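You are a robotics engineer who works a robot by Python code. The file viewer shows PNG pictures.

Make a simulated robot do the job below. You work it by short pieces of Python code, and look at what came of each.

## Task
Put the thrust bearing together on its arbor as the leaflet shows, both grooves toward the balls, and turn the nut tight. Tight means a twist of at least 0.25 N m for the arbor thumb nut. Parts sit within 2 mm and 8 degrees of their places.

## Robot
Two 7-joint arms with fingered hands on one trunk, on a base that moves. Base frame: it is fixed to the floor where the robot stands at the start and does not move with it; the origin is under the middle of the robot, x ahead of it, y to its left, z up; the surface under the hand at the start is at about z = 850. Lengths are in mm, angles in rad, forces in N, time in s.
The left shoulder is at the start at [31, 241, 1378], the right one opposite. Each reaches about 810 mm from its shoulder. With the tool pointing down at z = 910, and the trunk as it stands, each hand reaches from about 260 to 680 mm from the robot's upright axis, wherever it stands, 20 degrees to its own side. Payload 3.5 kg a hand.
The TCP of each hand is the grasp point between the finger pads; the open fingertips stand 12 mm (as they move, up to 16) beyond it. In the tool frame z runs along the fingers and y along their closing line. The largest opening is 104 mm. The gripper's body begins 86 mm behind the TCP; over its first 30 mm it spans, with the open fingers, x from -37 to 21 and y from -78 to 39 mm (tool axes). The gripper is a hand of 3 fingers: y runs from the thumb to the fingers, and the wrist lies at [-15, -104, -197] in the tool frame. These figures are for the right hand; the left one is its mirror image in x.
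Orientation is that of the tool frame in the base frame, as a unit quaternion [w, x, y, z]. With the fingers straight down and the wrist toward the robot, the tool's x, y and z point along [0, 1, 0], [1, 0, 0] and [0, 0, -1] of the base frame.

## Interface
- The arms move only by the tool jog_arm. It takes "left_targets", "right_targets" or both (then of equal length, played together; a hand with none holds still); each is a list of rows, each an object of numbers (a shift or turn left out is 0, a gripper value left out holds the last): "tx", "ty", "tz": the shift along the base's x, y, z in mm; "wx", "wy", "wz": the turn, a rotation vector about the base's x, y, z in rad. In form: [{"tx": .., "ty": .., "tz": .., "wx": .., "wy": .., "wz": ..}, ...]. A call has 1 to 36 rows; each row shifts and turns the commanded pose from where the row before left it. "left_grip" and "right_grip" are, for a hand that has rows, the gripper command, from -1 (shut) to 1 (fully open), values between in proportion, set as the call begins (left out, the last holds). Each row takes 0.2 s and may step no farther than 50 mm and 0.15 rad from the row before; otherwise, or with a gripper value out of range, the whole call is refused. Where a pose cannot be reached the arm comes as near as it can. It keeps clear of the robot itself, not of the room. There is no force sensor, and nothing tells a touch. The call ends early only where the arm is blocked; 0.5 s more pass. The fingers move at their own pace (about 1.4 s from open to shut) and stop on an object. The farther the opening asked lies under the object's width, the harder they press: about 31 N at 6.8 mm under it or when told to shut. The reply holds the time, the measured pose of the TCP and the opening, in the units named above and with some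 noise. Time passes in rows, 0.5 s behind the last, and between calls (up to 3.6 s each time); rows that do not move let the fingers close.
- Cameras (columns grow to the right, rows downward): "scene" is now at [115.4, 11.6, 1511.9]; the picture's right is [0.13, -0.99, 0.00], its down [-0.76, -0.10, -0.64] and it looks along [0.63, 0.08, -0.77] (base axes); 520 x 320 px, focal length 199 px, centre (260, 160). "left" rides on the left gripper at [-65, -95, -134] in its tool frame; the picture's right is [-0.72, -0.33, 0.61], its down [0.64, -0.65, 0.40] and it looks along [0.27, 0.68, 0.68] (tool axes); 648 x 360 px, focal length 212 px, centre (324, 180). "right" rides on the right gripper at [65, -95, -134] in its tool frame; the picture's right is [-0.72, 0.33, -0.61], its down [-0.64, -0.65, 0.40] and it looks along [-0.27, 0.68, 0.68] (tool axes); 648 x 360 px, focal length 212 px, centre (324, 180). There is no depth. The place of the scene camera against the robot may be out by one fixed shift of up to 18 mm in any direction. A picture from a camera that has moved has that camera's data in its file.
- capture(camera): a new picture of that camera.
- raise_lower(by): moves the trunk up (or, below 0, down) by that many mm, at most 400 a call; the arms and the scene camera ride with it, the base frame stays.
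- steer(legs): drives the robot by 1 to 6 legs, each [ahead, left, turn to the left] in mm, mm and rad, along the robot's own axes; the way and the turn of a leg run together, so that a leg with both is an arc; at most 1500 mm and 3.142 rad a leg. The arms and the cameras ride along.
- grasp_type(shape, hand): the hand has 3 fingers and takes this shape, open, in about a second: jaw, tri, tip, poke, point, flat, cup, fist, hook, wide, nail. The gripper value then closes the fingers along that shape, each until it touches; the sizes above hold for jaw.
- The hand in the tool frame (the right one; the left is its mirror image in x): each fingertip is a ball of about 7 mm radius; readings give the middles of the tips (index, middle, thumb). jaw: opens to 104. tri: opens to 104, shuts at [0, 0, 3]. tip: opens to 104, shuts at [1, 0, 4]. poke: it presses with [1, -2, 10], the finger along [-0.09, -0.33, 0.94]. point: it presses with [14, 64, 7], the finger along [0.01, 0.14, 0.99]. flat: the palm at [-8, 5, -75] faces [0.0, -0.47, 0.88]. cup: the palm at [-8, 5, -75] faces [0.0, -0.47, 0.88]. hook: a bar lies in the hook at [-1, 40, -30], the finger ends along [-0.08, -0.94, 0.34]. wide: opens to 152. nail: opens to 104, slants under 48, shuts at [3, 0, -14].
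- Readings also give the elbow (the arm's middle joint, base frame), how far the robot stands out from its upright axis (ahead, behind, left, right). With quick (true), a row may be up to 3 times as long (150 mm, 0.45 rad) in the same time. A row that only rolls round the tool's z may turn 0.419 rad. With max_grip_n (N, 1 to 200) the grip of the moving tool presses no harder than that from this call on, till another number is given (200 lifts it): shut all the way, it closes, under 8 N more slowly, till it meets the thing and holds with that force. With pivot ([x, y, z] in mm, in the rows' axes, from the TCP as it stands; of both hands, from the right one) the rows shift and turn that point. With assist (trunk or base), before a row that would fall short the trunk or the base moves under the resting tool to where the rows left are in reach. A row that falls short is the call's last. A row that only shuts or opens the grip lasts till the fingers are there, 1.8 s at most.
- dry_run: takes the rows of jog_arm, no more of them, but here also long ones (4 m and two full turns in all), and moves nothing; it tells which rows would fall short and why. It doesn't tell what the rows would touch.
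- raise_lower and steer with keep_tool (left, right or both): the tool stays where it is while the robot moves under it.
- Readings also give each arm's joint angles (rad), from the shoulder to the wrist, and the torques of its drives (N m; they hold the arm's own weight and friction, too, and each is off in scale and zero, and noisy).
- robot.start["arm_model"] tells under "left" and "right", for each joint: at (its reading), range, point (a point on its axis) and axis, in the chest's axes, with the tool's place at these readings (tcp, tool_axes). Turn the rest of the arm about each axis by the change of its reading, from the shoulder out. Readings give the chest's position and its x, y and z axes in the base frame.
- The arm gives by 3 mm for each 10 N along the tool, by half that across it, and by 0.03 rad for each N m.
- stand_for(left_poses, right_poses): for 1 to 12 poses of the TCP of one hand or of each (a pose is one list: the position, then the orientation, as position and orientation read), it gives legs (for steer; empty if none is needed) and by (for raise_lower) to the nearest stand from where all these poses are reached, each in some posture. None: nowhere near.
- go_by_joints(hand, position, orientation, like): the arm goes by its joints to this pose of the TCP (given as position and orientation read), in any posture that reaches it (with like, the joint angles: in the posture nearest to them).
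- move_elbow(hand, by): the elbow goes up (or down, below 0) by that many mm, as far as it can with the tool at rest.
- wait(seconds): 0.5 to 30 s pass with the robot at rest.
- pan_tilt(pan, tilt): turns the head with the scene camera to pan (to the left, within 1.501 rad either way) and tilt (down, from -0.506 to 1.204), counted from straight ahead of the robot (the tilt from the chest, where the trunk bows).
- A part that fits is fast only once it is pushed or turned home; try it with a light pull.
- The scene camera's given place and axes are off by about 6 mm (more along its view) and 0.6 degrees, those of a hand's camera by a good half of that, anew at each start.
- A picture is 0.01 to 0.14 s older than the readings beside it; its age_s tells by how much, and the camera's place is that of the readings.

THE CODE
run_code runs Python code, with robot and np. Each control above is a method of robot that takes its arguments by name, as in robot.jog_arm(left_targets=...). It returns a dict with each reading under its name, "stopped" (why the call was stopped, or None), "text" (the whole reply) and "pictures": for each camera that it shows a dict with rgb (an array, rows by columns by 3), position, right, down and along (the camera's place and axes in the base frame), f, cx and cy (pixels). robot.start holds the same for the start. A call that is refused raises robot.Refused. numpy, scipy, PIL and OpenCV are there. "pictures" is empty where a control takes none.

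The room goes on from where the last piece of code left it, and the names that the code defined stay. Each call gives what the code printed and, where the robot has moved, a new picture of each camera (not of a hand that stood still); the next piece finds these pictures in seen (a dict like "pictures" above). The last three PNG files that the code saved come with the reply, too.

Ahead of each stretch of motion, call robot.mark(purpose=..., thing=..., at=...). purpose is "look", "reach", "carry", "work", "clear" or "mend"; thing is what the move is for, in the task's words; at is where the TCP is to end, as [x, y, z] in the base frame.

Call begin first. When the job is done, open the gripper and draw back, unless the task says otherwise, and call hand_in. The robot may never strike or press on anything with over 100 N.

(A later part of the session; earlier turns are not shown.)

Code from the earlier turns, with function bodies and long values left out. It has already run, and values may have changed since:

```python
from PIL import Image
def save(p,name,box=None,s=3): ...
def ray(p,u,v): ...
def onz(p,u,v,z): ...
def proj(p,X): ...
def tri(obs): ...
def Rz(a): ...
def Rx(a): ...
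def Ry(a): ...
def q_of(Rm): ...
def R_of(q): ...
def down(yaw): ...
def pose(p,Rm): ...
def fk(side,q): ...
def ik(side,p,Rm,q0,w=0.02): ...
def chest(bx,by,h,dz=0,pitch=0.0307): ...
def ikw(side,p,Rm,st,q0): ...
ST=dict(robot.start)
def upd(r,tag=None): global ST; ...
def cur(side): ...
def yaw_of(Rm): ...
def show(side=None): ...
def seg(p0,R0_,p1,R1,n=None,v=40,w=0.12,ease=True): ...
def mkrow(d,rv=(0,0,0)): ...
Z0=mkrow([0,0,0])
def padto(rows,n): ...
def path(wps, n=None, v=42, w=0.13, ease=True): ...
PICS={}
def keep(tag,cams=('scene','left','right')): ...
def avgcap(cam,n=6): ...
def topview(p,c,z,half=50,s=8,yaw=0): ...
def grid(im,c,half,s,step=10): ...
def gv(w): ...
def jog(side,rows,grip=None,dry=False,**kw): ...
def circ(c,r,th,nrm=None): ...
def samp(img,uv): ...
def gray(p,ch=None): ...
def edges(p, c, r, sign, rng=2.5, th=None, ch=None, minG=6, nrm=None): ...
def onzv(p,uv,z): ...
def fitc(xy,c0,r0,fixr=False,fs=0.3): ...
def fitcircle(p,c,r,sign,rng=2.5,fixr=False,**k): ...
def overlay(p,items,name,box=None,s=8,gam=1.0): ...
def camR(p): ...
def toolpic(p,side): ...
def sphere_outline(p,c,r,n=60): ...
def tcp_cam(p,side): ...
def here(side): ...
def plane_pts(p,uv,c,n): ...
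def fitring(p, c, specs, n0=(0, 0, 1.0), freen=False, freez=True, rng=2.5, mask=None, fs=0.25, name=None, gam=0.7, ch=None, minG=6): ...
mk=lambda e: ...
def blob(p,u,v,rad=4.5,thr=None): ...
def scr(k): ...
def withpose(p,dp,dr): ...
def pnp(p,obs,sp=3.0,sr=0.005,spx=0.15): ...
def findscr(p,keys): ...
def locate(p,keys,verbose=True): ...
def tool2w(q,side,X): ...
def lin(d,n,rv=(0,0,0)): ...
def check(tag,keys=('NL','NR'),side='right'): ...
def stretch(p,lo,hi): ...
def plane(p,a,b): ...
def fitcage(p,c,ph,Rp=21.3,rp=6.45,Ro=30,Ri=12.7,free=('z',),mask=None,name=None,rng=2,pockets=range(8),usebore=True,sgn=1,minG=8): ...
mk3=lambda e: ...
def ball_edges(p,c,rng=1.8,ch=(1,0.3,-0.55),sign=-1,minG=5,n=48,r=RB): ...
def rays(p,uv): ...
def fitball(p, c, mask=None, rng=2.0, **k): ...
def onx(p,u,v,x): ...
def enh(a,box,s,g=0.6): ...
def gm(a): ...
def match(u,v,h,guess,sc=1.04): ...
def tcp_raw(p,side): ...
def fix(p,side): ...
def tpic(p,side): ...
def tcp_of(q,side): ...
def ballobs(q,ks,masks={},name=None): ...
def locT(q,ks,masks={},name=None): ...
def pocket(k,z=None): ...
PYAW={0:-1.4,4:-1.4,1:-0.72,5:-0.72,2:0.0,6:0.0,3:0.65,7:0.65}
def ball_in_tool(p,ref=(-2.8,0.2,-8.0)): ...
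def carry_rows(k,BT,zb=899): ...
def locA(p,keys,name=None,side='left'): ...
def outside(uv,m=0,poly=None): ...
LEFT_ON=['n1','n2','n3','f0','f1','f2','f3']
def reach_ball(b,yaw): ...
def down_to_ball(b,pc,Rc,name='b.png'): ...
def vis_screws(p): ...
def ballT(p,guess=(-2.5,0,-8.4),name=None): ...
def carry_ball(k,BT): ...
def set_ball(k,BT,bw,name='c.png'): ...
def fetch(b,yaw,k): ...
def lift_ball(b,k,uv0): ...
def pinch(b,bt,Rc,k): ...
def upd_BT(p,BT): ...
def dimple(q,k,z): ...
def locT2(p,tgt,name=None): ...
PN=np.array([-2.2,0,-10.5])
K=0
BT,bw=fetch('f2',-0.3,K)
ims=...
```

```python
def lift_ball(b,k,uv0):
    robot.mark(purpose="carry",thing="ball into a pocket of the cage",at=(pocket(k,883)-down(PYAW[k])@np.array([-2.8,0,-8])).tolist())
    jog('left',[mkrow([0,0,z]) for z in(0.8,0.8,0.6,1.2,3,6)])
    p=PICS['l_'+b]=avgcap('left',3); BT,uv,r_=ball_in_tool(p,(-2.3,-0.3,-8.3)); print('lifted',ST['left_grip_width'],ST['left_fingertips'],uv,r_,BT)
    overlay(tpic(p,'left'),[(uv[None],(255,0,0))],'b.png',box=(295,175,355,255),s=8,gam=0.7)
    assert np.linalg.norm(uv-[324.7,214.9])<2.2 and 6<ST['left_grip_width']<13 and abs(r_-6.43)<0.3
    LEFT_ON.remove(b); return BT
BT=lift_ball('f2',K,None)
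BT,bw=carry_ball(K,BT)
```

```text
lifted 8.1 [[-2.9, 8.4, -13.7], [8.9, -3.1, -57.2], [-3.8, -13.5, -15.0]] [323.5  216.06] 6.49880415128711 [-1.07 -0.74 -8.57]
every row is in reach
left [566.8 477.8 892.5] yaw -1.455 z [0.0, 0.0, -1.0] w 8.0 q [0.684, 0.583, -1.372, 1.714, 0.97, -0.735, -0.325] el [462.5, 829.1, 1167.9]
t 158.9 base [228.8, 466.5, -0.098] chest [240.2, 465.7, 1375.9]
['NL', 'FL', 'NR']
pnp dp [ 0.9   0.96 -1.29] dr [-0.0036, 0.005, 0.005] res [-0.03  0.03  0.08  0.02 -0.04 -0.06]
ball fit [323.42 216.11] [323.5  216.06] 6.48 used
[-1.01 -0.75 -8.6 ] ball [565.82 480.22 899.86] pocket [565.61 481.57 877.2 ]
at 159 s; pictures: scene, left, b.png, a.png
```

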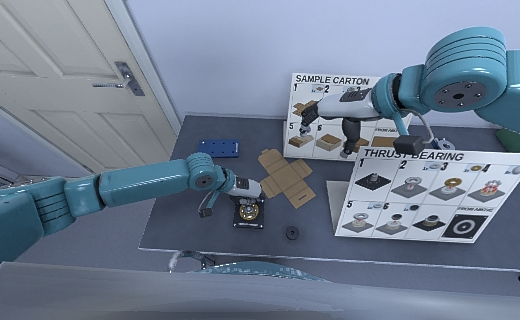

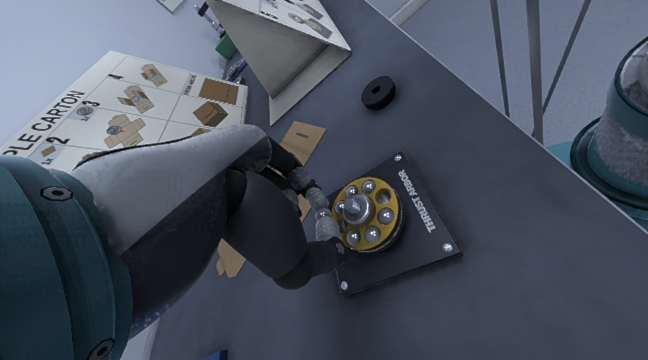

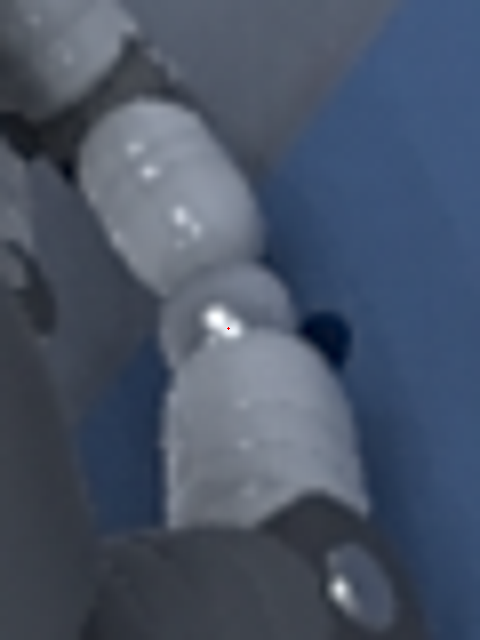

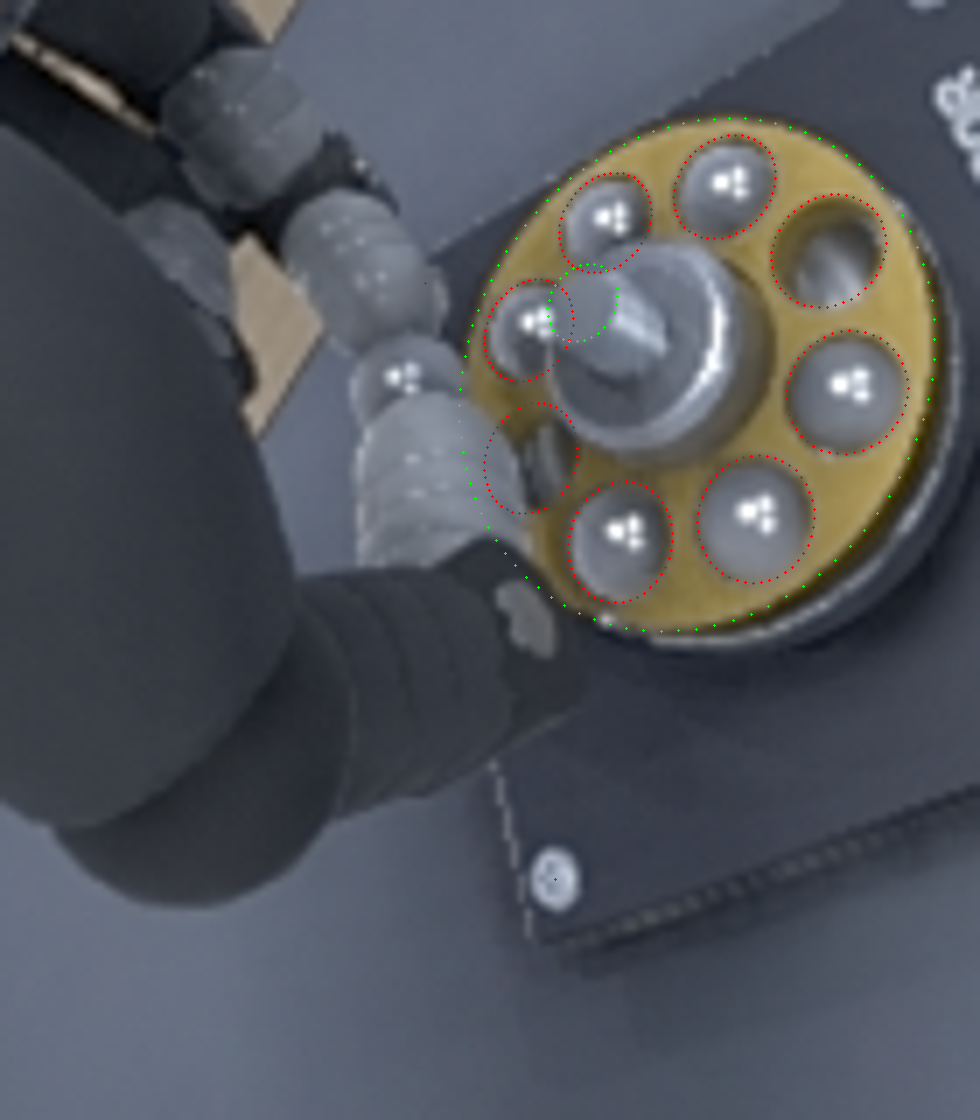

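```python
set_ball(K,BT,bw)
```

```text
left [567.7 481.6 878.1] yaw -1.453 z [-0.002, -0.0, -1.0] w 8.0 q [0.67, 0.574, -1.381, 1.667, 0.983, -0.7, -0.36] el [460.1, 828.0, 1163.3]
t 159.8 base [228.8, 466.5, -0.098] chest [240.2, 465.8, 1375.9]
[8.94, 0.34, 4.27, 3.83, 0.06, 0.72, 0.06]
pnp dp [ 1.45  1.42 -0.48] dr [-0.0039, 0.0032, 0.0047] res [ 0.01  0.04  0.05 -0.01 -0.07 -0.03]
ball [566.47 483.05 885.63] err [-0.85 -1.48]
pnp dp [ 0.76  1.62 -0.04] dr [-0.003, 0.0034, 0.0062] res [-0.    0.03  0.06  0.   -0.07 -0.04]
at 163 s; pictures: scene, left, b.png, c.png
```

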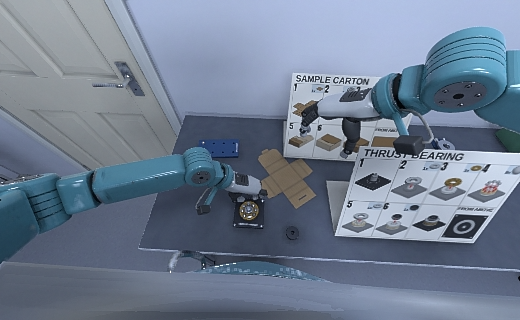

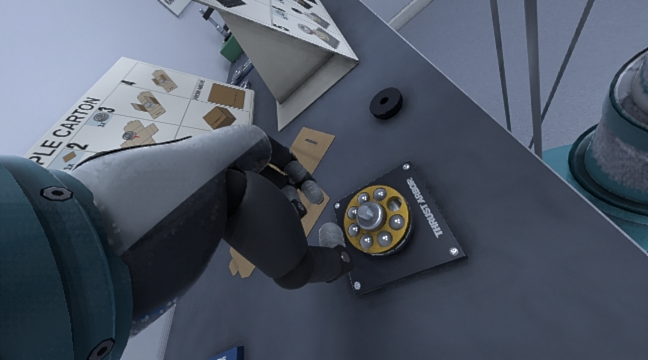

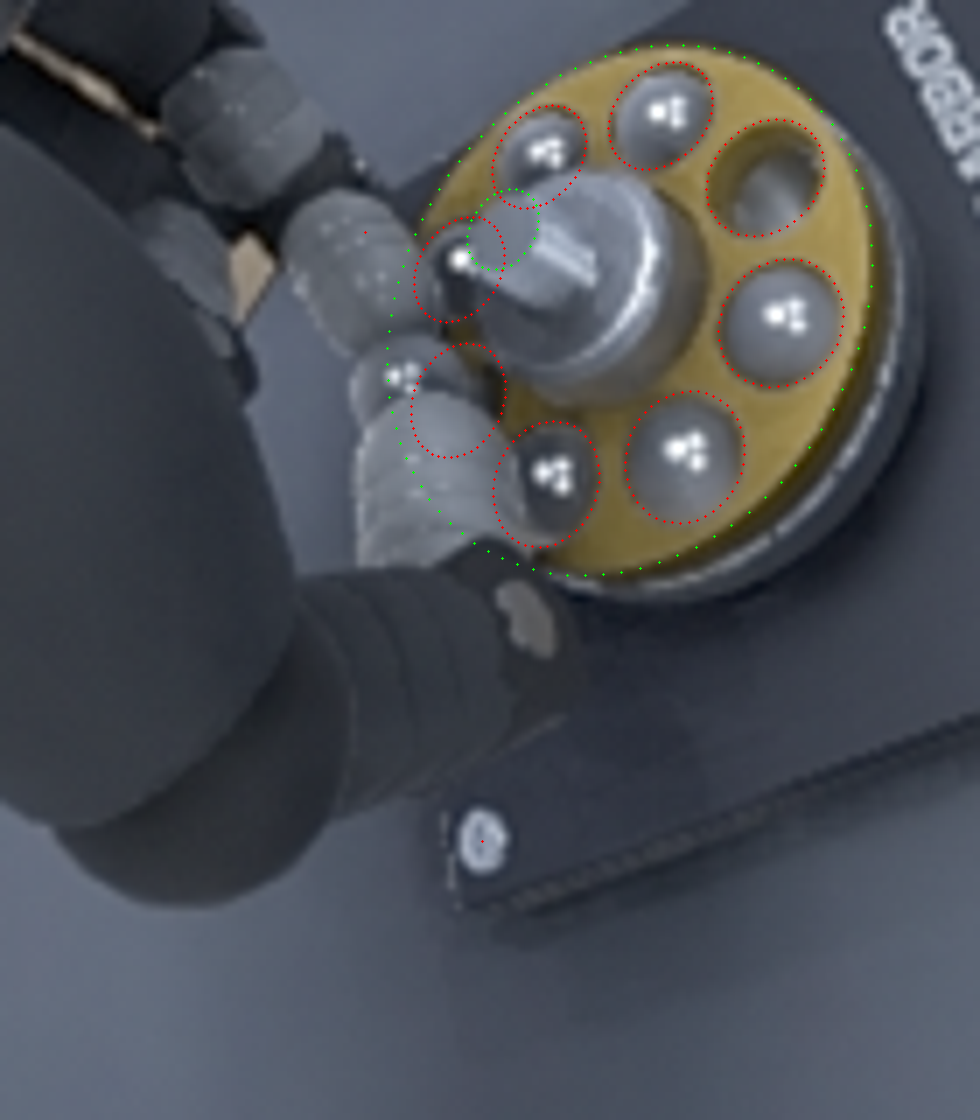

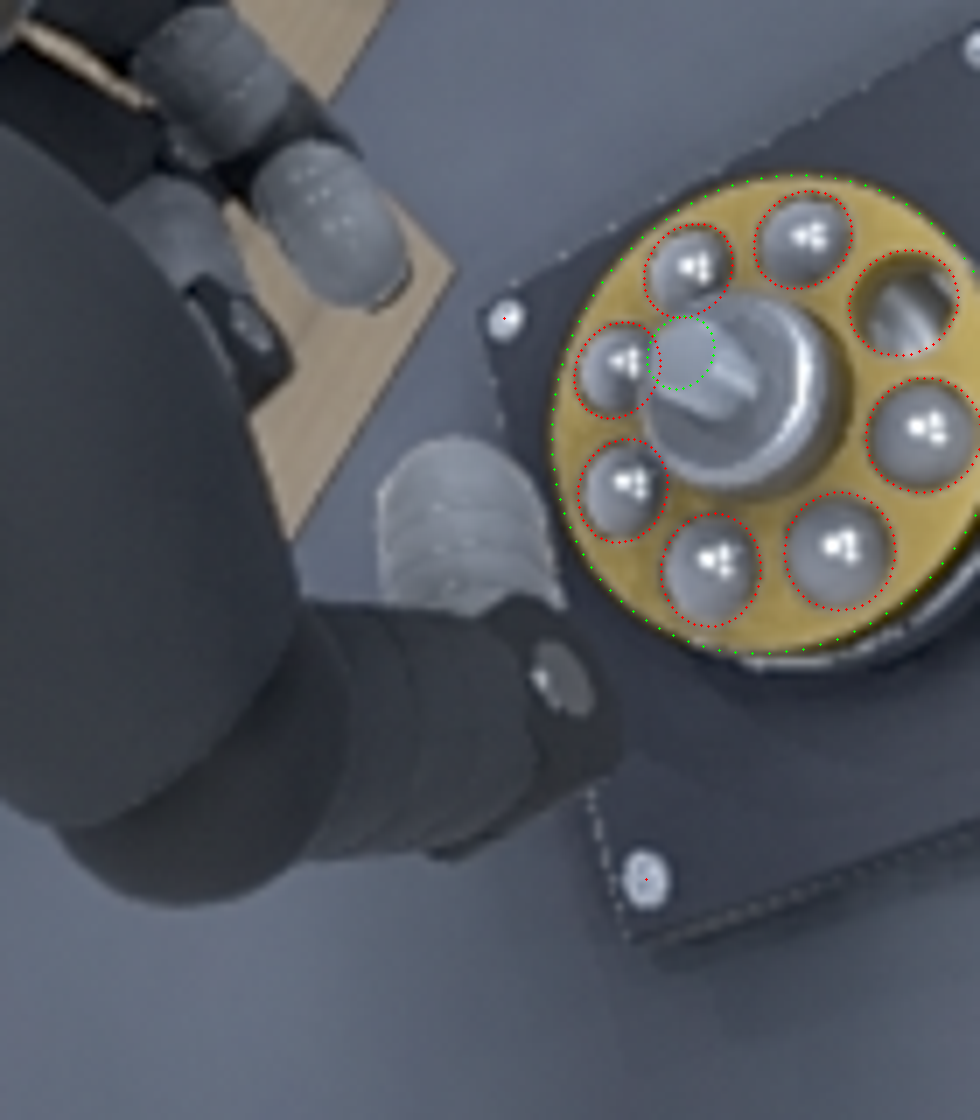

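```python
def pinch(b,bt,Rc,k):
    corr=Rc@np.array([0.7*(bt[0]-PN[0]),0,0]) if abs(bt[0]-PN[0])>0.8 else np.zeros(3)
    jog('left',[mkrow(corr+[0,0,-0.2]),Z0,Z0,Z0],grip=-1,max_grip_n=5)
    p=PICS['c_'+b]=avgcap('left',2); uv,r_=ballT(p); print('closed',ST['left_grip_width'],ST['left_fingertips'],uv,r_)
    assert np.linalg.norm(uv-[324.0,215])<2.5 and 5<ST['left_grip_width']<13
    return lift_ball(b,k,uv)
PN=np.array([-2.3,0,-10.3])
K=4
BT,bw=fetch('f3',-0.3,K)
```

```text
every row is in reach
left [832.9 665.8 870.3] yaw -0.294 z [-0.005, -0.004, -1.0] w 22.8 q [0.775, 0.443, -0.977, 0.869, 0.78, -0.588, 0.197] el [496.5, 792.0, 1180.5]
t 165.7 base [228.8, 466.5, -0.098] chest [240.0, 465.9, 1376.0]
8 pnp dp [-0.49  0.67  0.4 ] dr [-0.0005, -0.0018, 0.0009] res 0.12059952340280233
[832.2  666.14 870.4 ] ball in tool [-4.38 -0.58  8.5 ]
left [831.3 662.7 852.2] yaw -0.297 z [-0.003, -0.002, -1.0] w 23.4 q [0.775, 0.394, -0.981, 0.766, 0.812, -0.527, 0.14] el [496.9, 776.9, 1173.9]
t 166.6 base [228.8, 466.5, -0.098] chest [239.9, 465.8, 1376.0]
[[-2.9, 17.7, -14.4], [8.9, -2.9, -46.8], [-3.1, -20.0, -15.1]] [11.69, 1.72, 2.63, 2.74, -0.06, 0.48, 0.0]
8 pnp dp [-0.7   1.21  0.4 ] dr [-0.0002, -0.0024, -0.0013] res 0.11525696285002596
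[831.37 664.15 852.93] ball in tool [-2.24 -0.36 -8.97] [324.12 214.61]
closed 9.5 [[-3.9, 6.5, -14.7], [8.8, -2.8, -49.0], [-3.0, -16.5, -14.5]] [323.58 217.99] 6.607096205895303
Traceback (most recent call last):
  File "code86", line 10, in <module>
    BT,bw=fetch('f3',-0.3,K)
          ~~~~~^^^^^^^^^^^^^
  File "code71", line 8, in fetch
    BT=pinch(b,bt,Rc,k)
  File "code86", line 6, in pinch
    assert np.linalg.norm(uv-[324.0,215])<2.5 and 5<ST['left_grip_width']<13
           ^^^^^^^^^^^^^^^^^^^^^^^^^^^^^^^^^^^^^^^^^^^^^^^^^^^^^^^^^^^^^^^^^
AssertionError
at 168 s; pictures: scene, left, a.png
```

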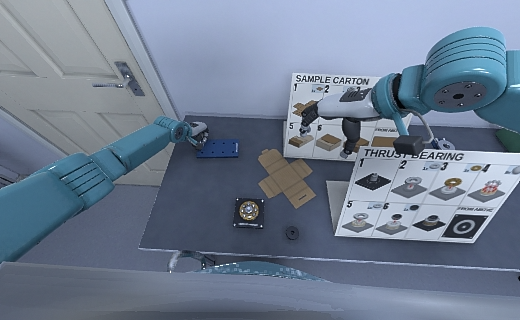

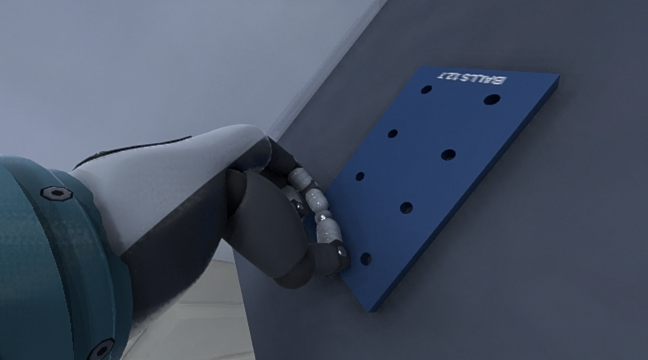

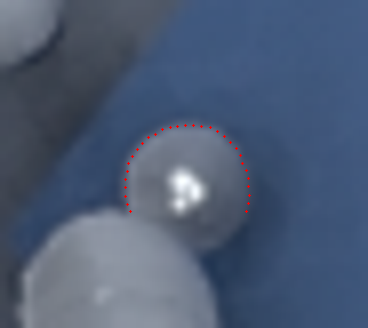

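```python
ims=[overlay(tpic(PICS[t],'left'),[(np.zeros((1,2)),(0,0,0))],None,box=(300,185,350,245),s=13,gam=0.7) for t in('l_f2','c_f2','c_f3')]
Image.fromarray(np.hstack(ims)).save('a.png'); print(ST['left_joint torques'],ST['left_position'])
```

```text
[10.82, 2.06, 2.22, 2.02, -0.16, 0.3, -0.01] [832.3, 661.9, 852.1]
at 168 s; pictures: a.png
```

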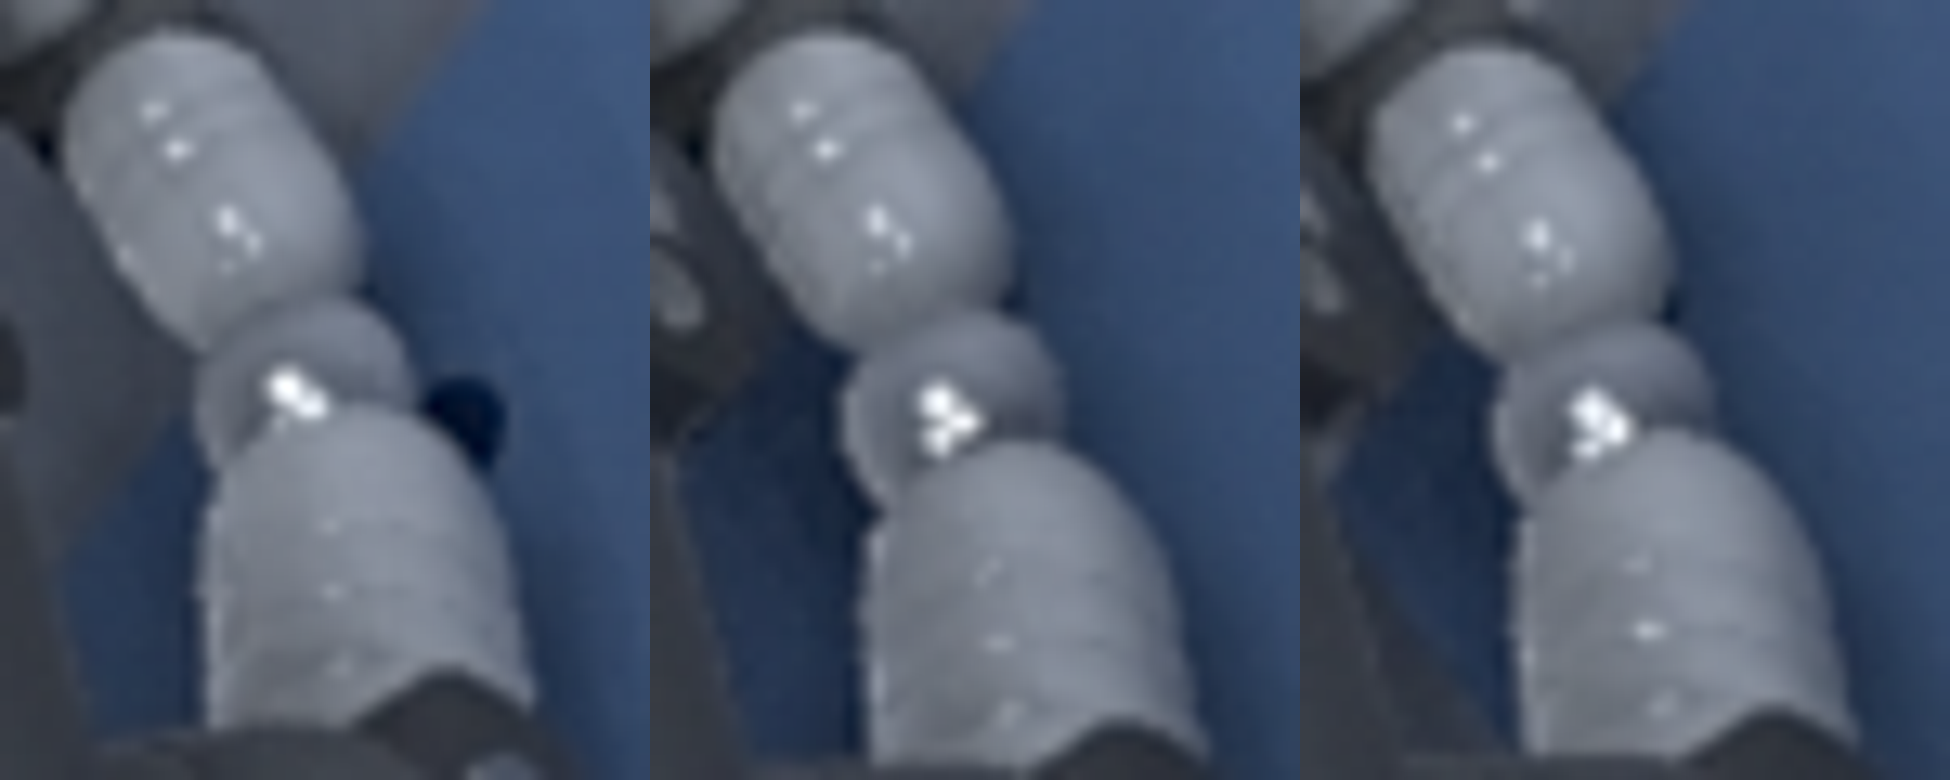

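```python
b='f3'
robot.mark(purpose="carry",thing="ball 8 into the last pocket",at=(pocket(K,885)-down(PYAW[K])@np.array([-2,-1,-8])).tolist())
jog('left',[mkrow([0,0,z]) for z in(0.8,0.8,0.6,1.2,3,6)])
p=PICS['l_'+b]=avgcap('left',3); uv,r_=ballT(p,(-1.3,-1.6,-8.3)); o,d_=ray(tpic(p,'left'),*uv); BT=o+d_*((np.array([-1.3,-2.2,-8.6])-o)@d_)
print('lifted',ST['left_grip_width'],ST['left_fingertips'],uv,r_,BT)
overlay(tpic(p,'left'),[(uv[None],(255,0,0))],'b.png',box=(295,175,355,255),s=8,gam=0.7)
assert np.linalg.norm(uv-[324.2,216.8])<2.0 and 6.5<ST['left_grip_width']<13 and abs(r_-6.43)<0.3
LEFT_ON.remove(b)
BT,bw=carry_ball(K,BT)
```

```text
lifted 9.0 [[-3.6, 8.0, -13.7], [8.8, -3.6, -53.9], [-2.7, -14.8, -16.2]] [323.89 217.46] 6.533460159623972 [-1.01 -2.15 -8.78]
every row is in reach
left [523.9 476.6 888.3] yaw -1.451 z [0.0, -0.004, -1.0] w 6.4 q [0.595, 0.613, -1.374, 1.836, 0.799, -0.75, -0.197] el [440.0, 842.7, 1156.6]
t 173.2 base [228.8, 466.5, -0.098] chest [239.5, 466.8, 1377.2]
['NL', 'FL', 'NR']
pnp dp [1.3  1.96 0.52] dr [-0.0033, 0.0027, 0.0055] res [ 0.02  0.02  0.04 -0.   -0.07 -0.02]
ball fit [324.11 214.76] [323.89 217.46] 6.21 kept
[-1.01 -2.15 -8.78] ball [523.84 480.01 897.94] pocket [523.19 479.03 877.2 ]
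at 173 s; pictures: scene, left, b.png, a.png
```

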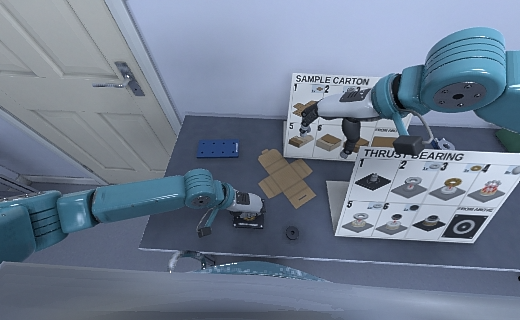

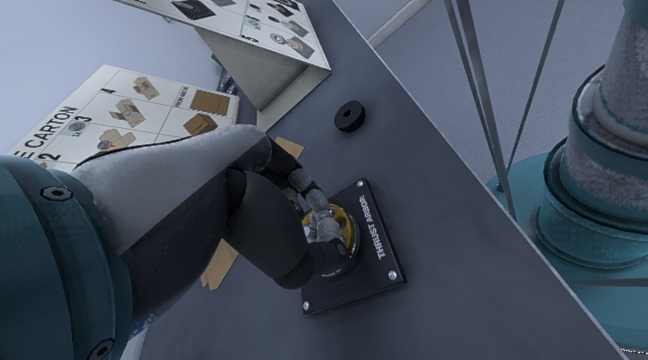

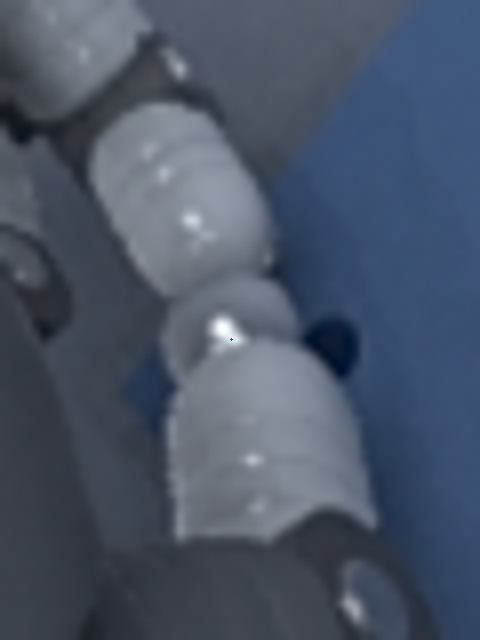

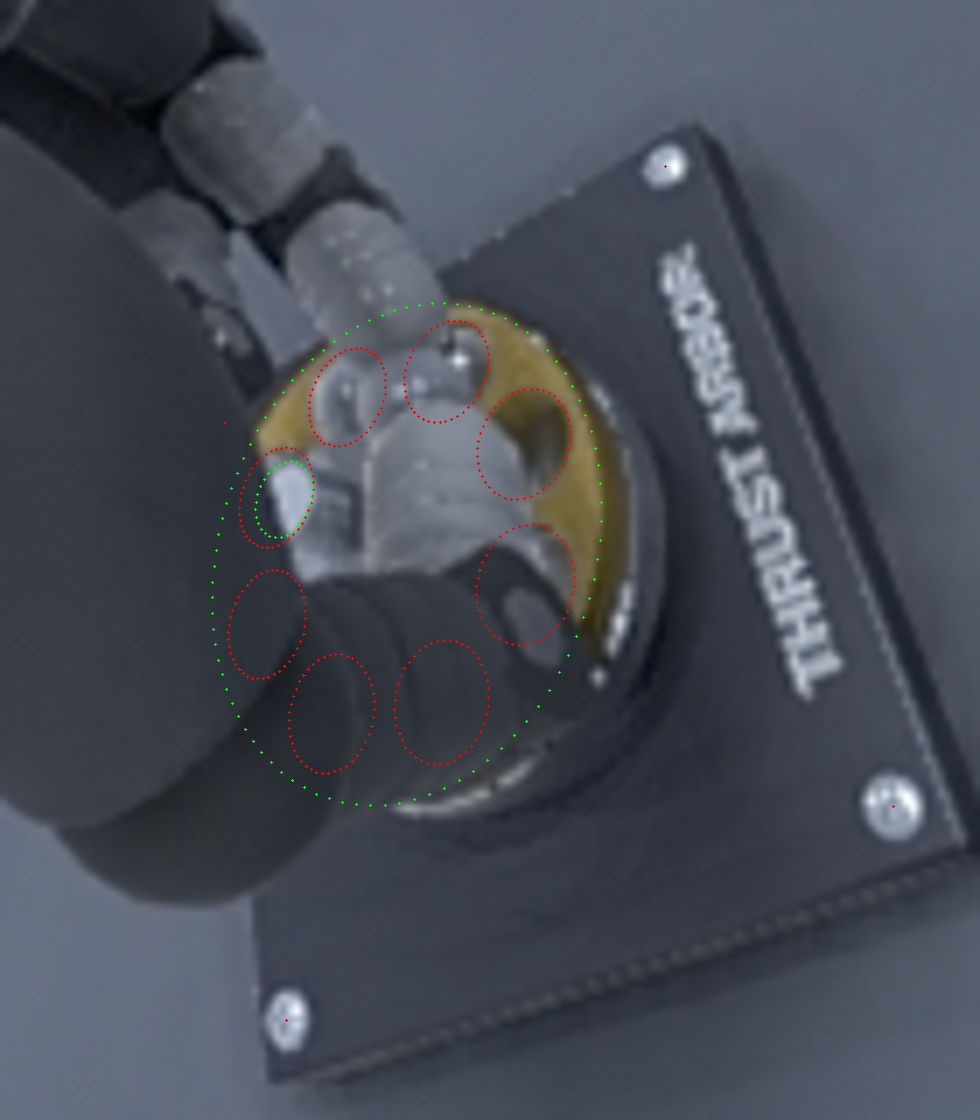

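```python
set_ball(K,BT+[-0.2,-0.1,0.2],bw+[-0.2,0.1,-0.2])
```

```text
left [524.2 474.3 878. ] yaw -1.453 z [0.002, -0.006, -1.0] w 6.4 q [0.585, 0.597, -1.381, 1.792, 0.799, -0.721, -0.218] el [439.2, 836.2, 1156.4]
t 174.3 base [228.8, 466.5, -0.098] chest [239.4, 466.7, 1377.2]
[7.52, 1.39, 3.71, 4.19, 0.1, 0.76, 0.05]
pnp dp [0.49 0.78 0.07] dr [-0.0005, 0.0022, 0.0076] res [-0.02 -0.03  0.03  0.05 -0.01 -0.01]
ball [523.53 478.86 886.18] err [-0.35  0.17]
pnp dp [ 0.96 -0.02 -0.77] dr [-0.0041, 0.001, 0.0063] res [ 0.08  0.02  0.02 -0.04 -0.12  0.02]
at 177 s; pictures: scene, left, b.png, c.png
```

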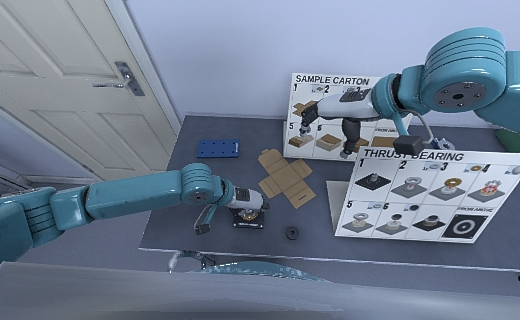

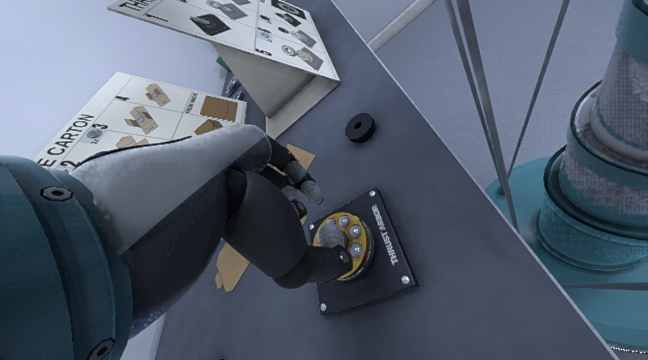

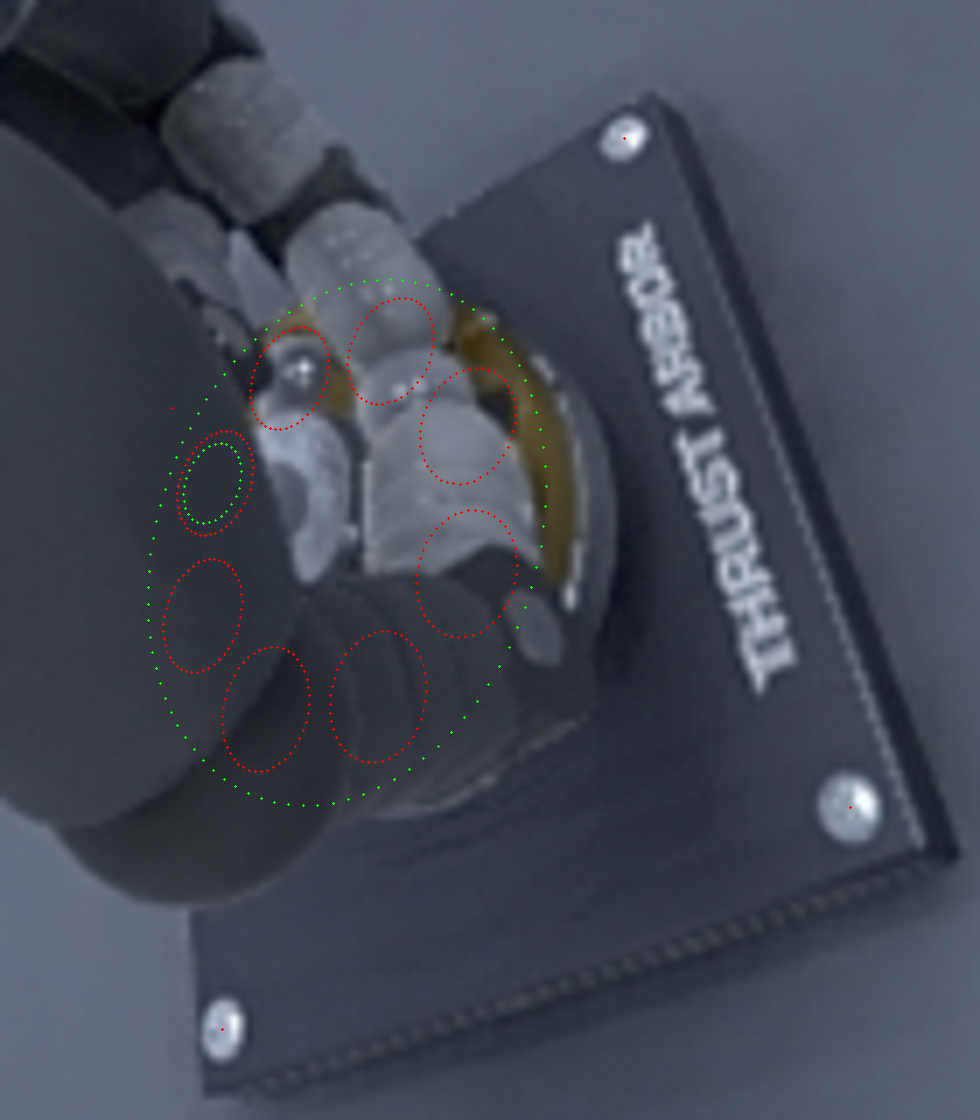

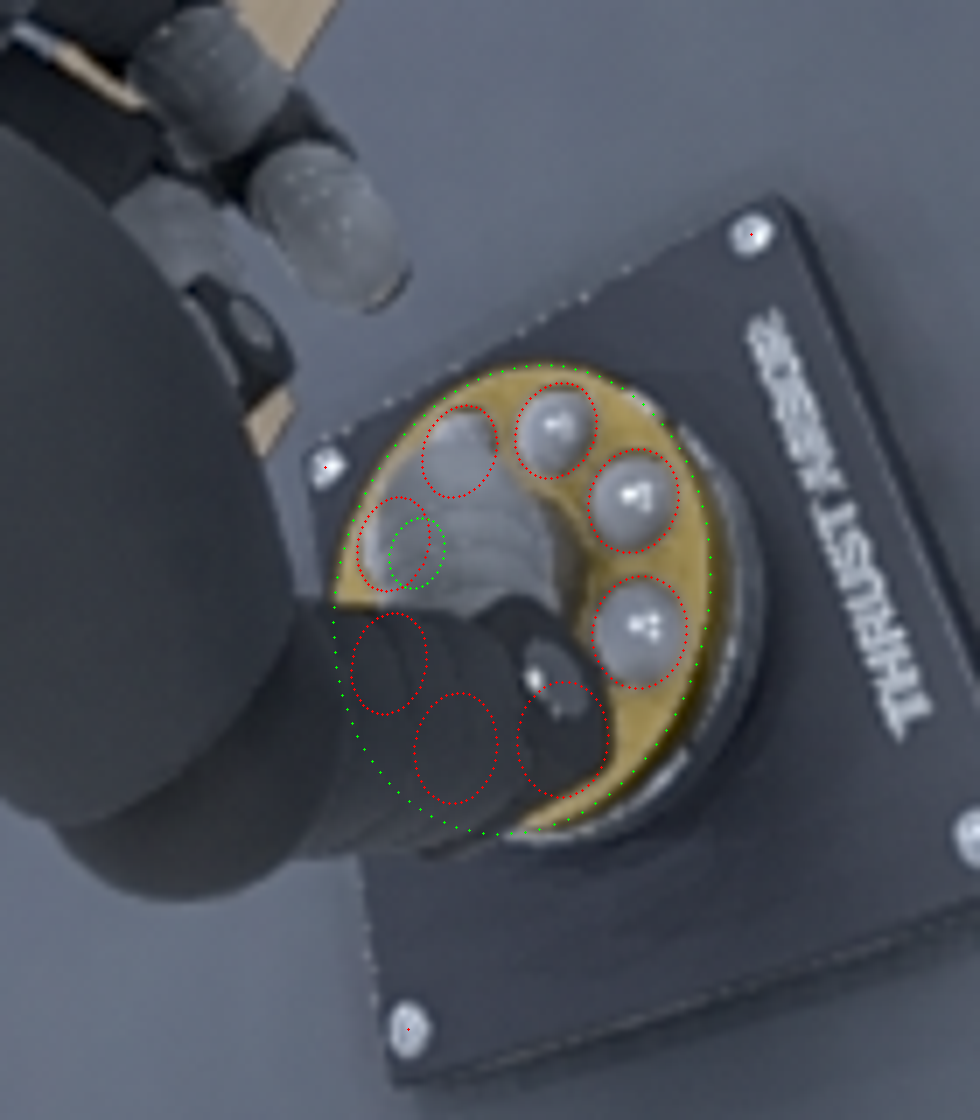

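```python
robot.mark(purpose="clear",thing="balls",at=[520,925,1100])
pl,Rl=cur('left')
rows=path([(pl,Rl),([545,560,1000],down(-1.1)),([565,760,1070],down(-0.45)),([515,925,1100],down(0.1))])
t=jog('left',rows,dry=True)
if 'every row' in t:
    jog('left',rows); show('left')
    p=avgcap('right',6); save(p,'a.png',(145,145,225,215),12)
for st in [(178,-150,-0.087,-80),(178,-150,-0.087,-120),(178,-190,-0.087,-120),(178,-110,-0.087,-120),(178,-150,-0.087,-150)]:
  for yaw in (0.9,):
    q_,e,pts=ikw('right',[782,-300,870],down(yaw),st,np.array([0.9,0.3,-1.2,0.8,1.5,-0.65,-0.8]))
    print(st,yaw,round(e,1),q_,pts[3].round())
print(robot.stand_for(right_poses=[pose([782,-300,870],down(0.9)),pose([782,-300,915],down(0.9))])['text'])
```

```text
every row is in reach
left [ 515.7  924.1 1098.9] yaw 0.098 z [-0.003, -0.003, -1.0] w 23.4 q [0.674, 2.183, -1.414, 2.374, 0.468, -0.326, 1.356] el [218.4, 972.6, 1498.1]
t 180.4 base [228.8, 466.5, -0.098] chest [240.8, 466.9, 1376.3]
(178, -150, -0.087, -80) 0.9 4.4 [ 1.16  0.   -1.15  0.2   1.7  -0.83 -1.14] [ 466. -391. 1179.]
(178, -150, -0.087, -120) 0.9 0.0 [ 1.16  0.16 -1.17  0.56  1.55 -0.87 -0.85] [ 462. -439. 1138.]
(178, -190, -0.087, -120) 0.9 0.0 [ 1.17  0.08 -1.19  0.53  1.52 -0.84 -0.78] [ 466. -454. 1140.]
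(178, -110, -0.087, -120) 0.9 0.0 [ 1.16  0.22 -1.13  0.53  1.59 -0.91 -0.95] [ 460. -416. 1140.]
(178, -150, -0.087, -150) 0.9 0.0 [ 1.19  0.23 -1.19  0.7   1.52 -0.91 -0.73] [ 462. -459. 1117.]
legs: [[75.0, -450.0, 0.0]]
by: -200.0
at 180 s; pictures: scene, left, a.png
```

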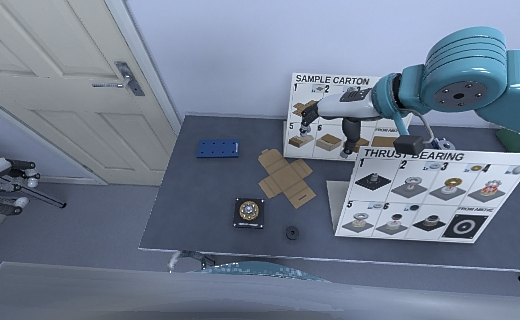

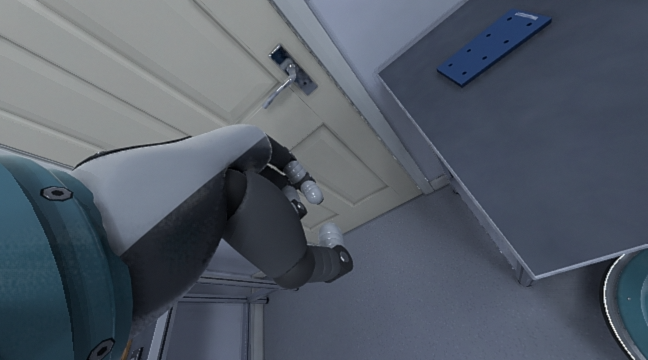

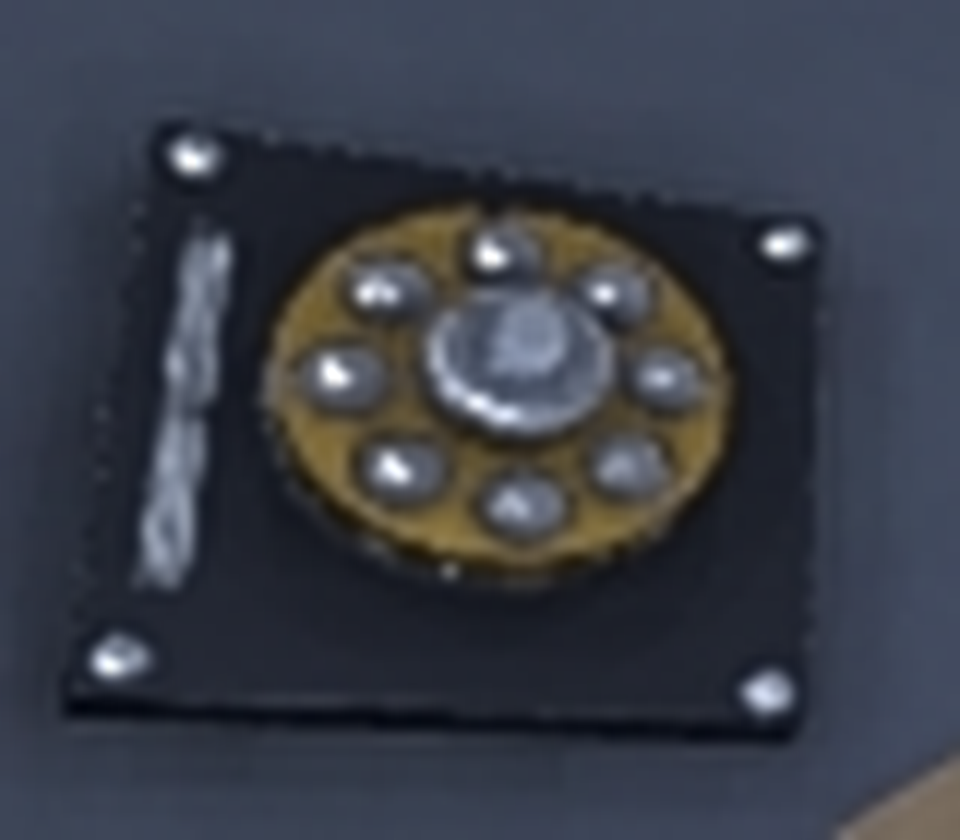

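```python
robot.mark(purpose="reach",thing="upper race (groove down) on the rack",at=[782,-300,871])
r=upd(robot.steer(legs=[[9,-620,0]])); show()
PICS['u0']=avgcap('right',3)
print(fitcircle(PICS['u0'],[783,-301,871],30,-1,rng=3)[:3])
```

```text
left [ 465.5  303.9 1099.9] yaw 0.098 z [-0.006, -0.003, -1.0] w 23.4 q [0.672, 2.183, -1.41, 2.374, 0.469, -0.328, 1.356] el [171.1, 352.7, 1498.0]
right [ 541.6 -311.1 1165. ] yaw 0.850 z [-0.002, 0.001, -1.0] w 77.7 q [1.286, 0.962, -1.262, 2.283, 1.237, -1.115, 0.38] el [352.1, -640.5, 1324.0]
t 184.4 base [175.8, -153.8, -0.093] chest [191.7, -154.1, 1376.6]
(array([ 781.56, -300.79,  871.  ]), np.float64(29.828440337130548), np.float64(0.3085943846022392))
at 184 s; pictures: scene, right, left
```

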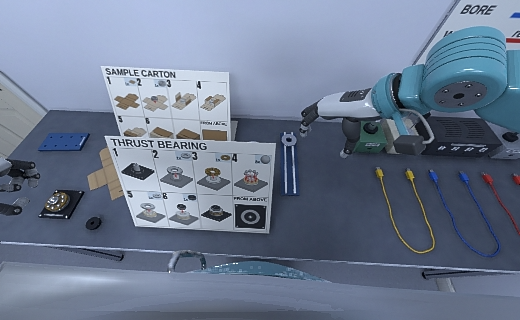

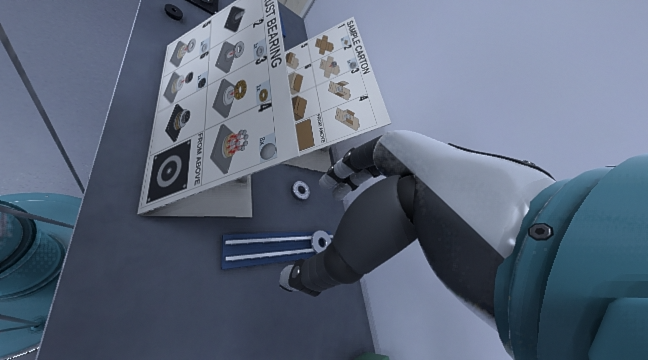

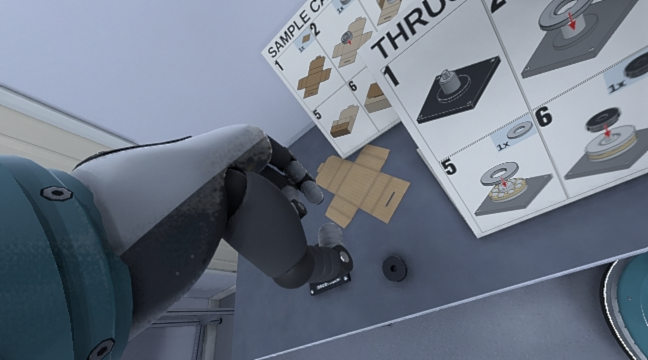

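```python
r=upd(robot.raise_lower(by=-140)); show(); print(ST['chest axes'])
pr,Rr=cur('right'); Y=0.9
tg=np.array([782.3,-300.7,915])+1.8*down(Y)[:,0]
wp=[(pr,Rr),([690,-315,985],down(0.88)),(tg,down(Y))]
t=jog('right',path(wp+[(tg-[0,0,46],down(Y))]),dry=True)
if 'every row' in t:
    r=jog('right',path(wp)); show('right')
    PICS['u1']=p=avgcap('right',4); save(p,'a.png',(220,150,380,310),7)
    print(fitring(p,[782.3,-300.7,871],[(30,-1,0,None),(12.5,1,0,None)],mask=mk3,name='b.png'))
```

```text
left [465.4 305.5 960.7] yaw 0.098 z [-0.003, -0.003, -1.0] w 23.4 q [0.855, 2.257, -1.541, 2.41, 0.497, -0.297, 1.248] el [169.2, 342.8, 1356.9]
right [ 540.1 -310.5 1026.4] yaw 0.850 z [-0.002, 0.001, -1.0] w 77.7 q [1.073, 0.915, -0.942, 2.388, 1.175, -1.312, 0.38] el [369.2, -638.2, 1132.9]
t 186.8 base [175.8, -153.9, -0.093] chest [218.0, -156.7, 1237.2]
[[0.9904, -0.0914, -0.104], [0.0919, 0.9958, -0.0002], [0.1036, -0.0094, 0.9946]]
every row is in reach
right [ 781.7 -297.8  913.8] yaw 0.894 z [0.003, 0.003, -1.0] w 77.7 q [1.175, 0.342, -1.021, 1.082, 1.26, -1.047, -0.466] el [471.4, -499.2, 1108.7]
t 189.0 base [175.8, -153.9, -0.093] chest [218.3, -157.1, 1237.1]
(array([ 782.59, -300.2 ,  870.45]), array([-0.,  0.,  1.]), np.float64(0.18213246678269623), [62, 90])
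at 189 s; pictures: scene, right, left, a.png, b.png
```

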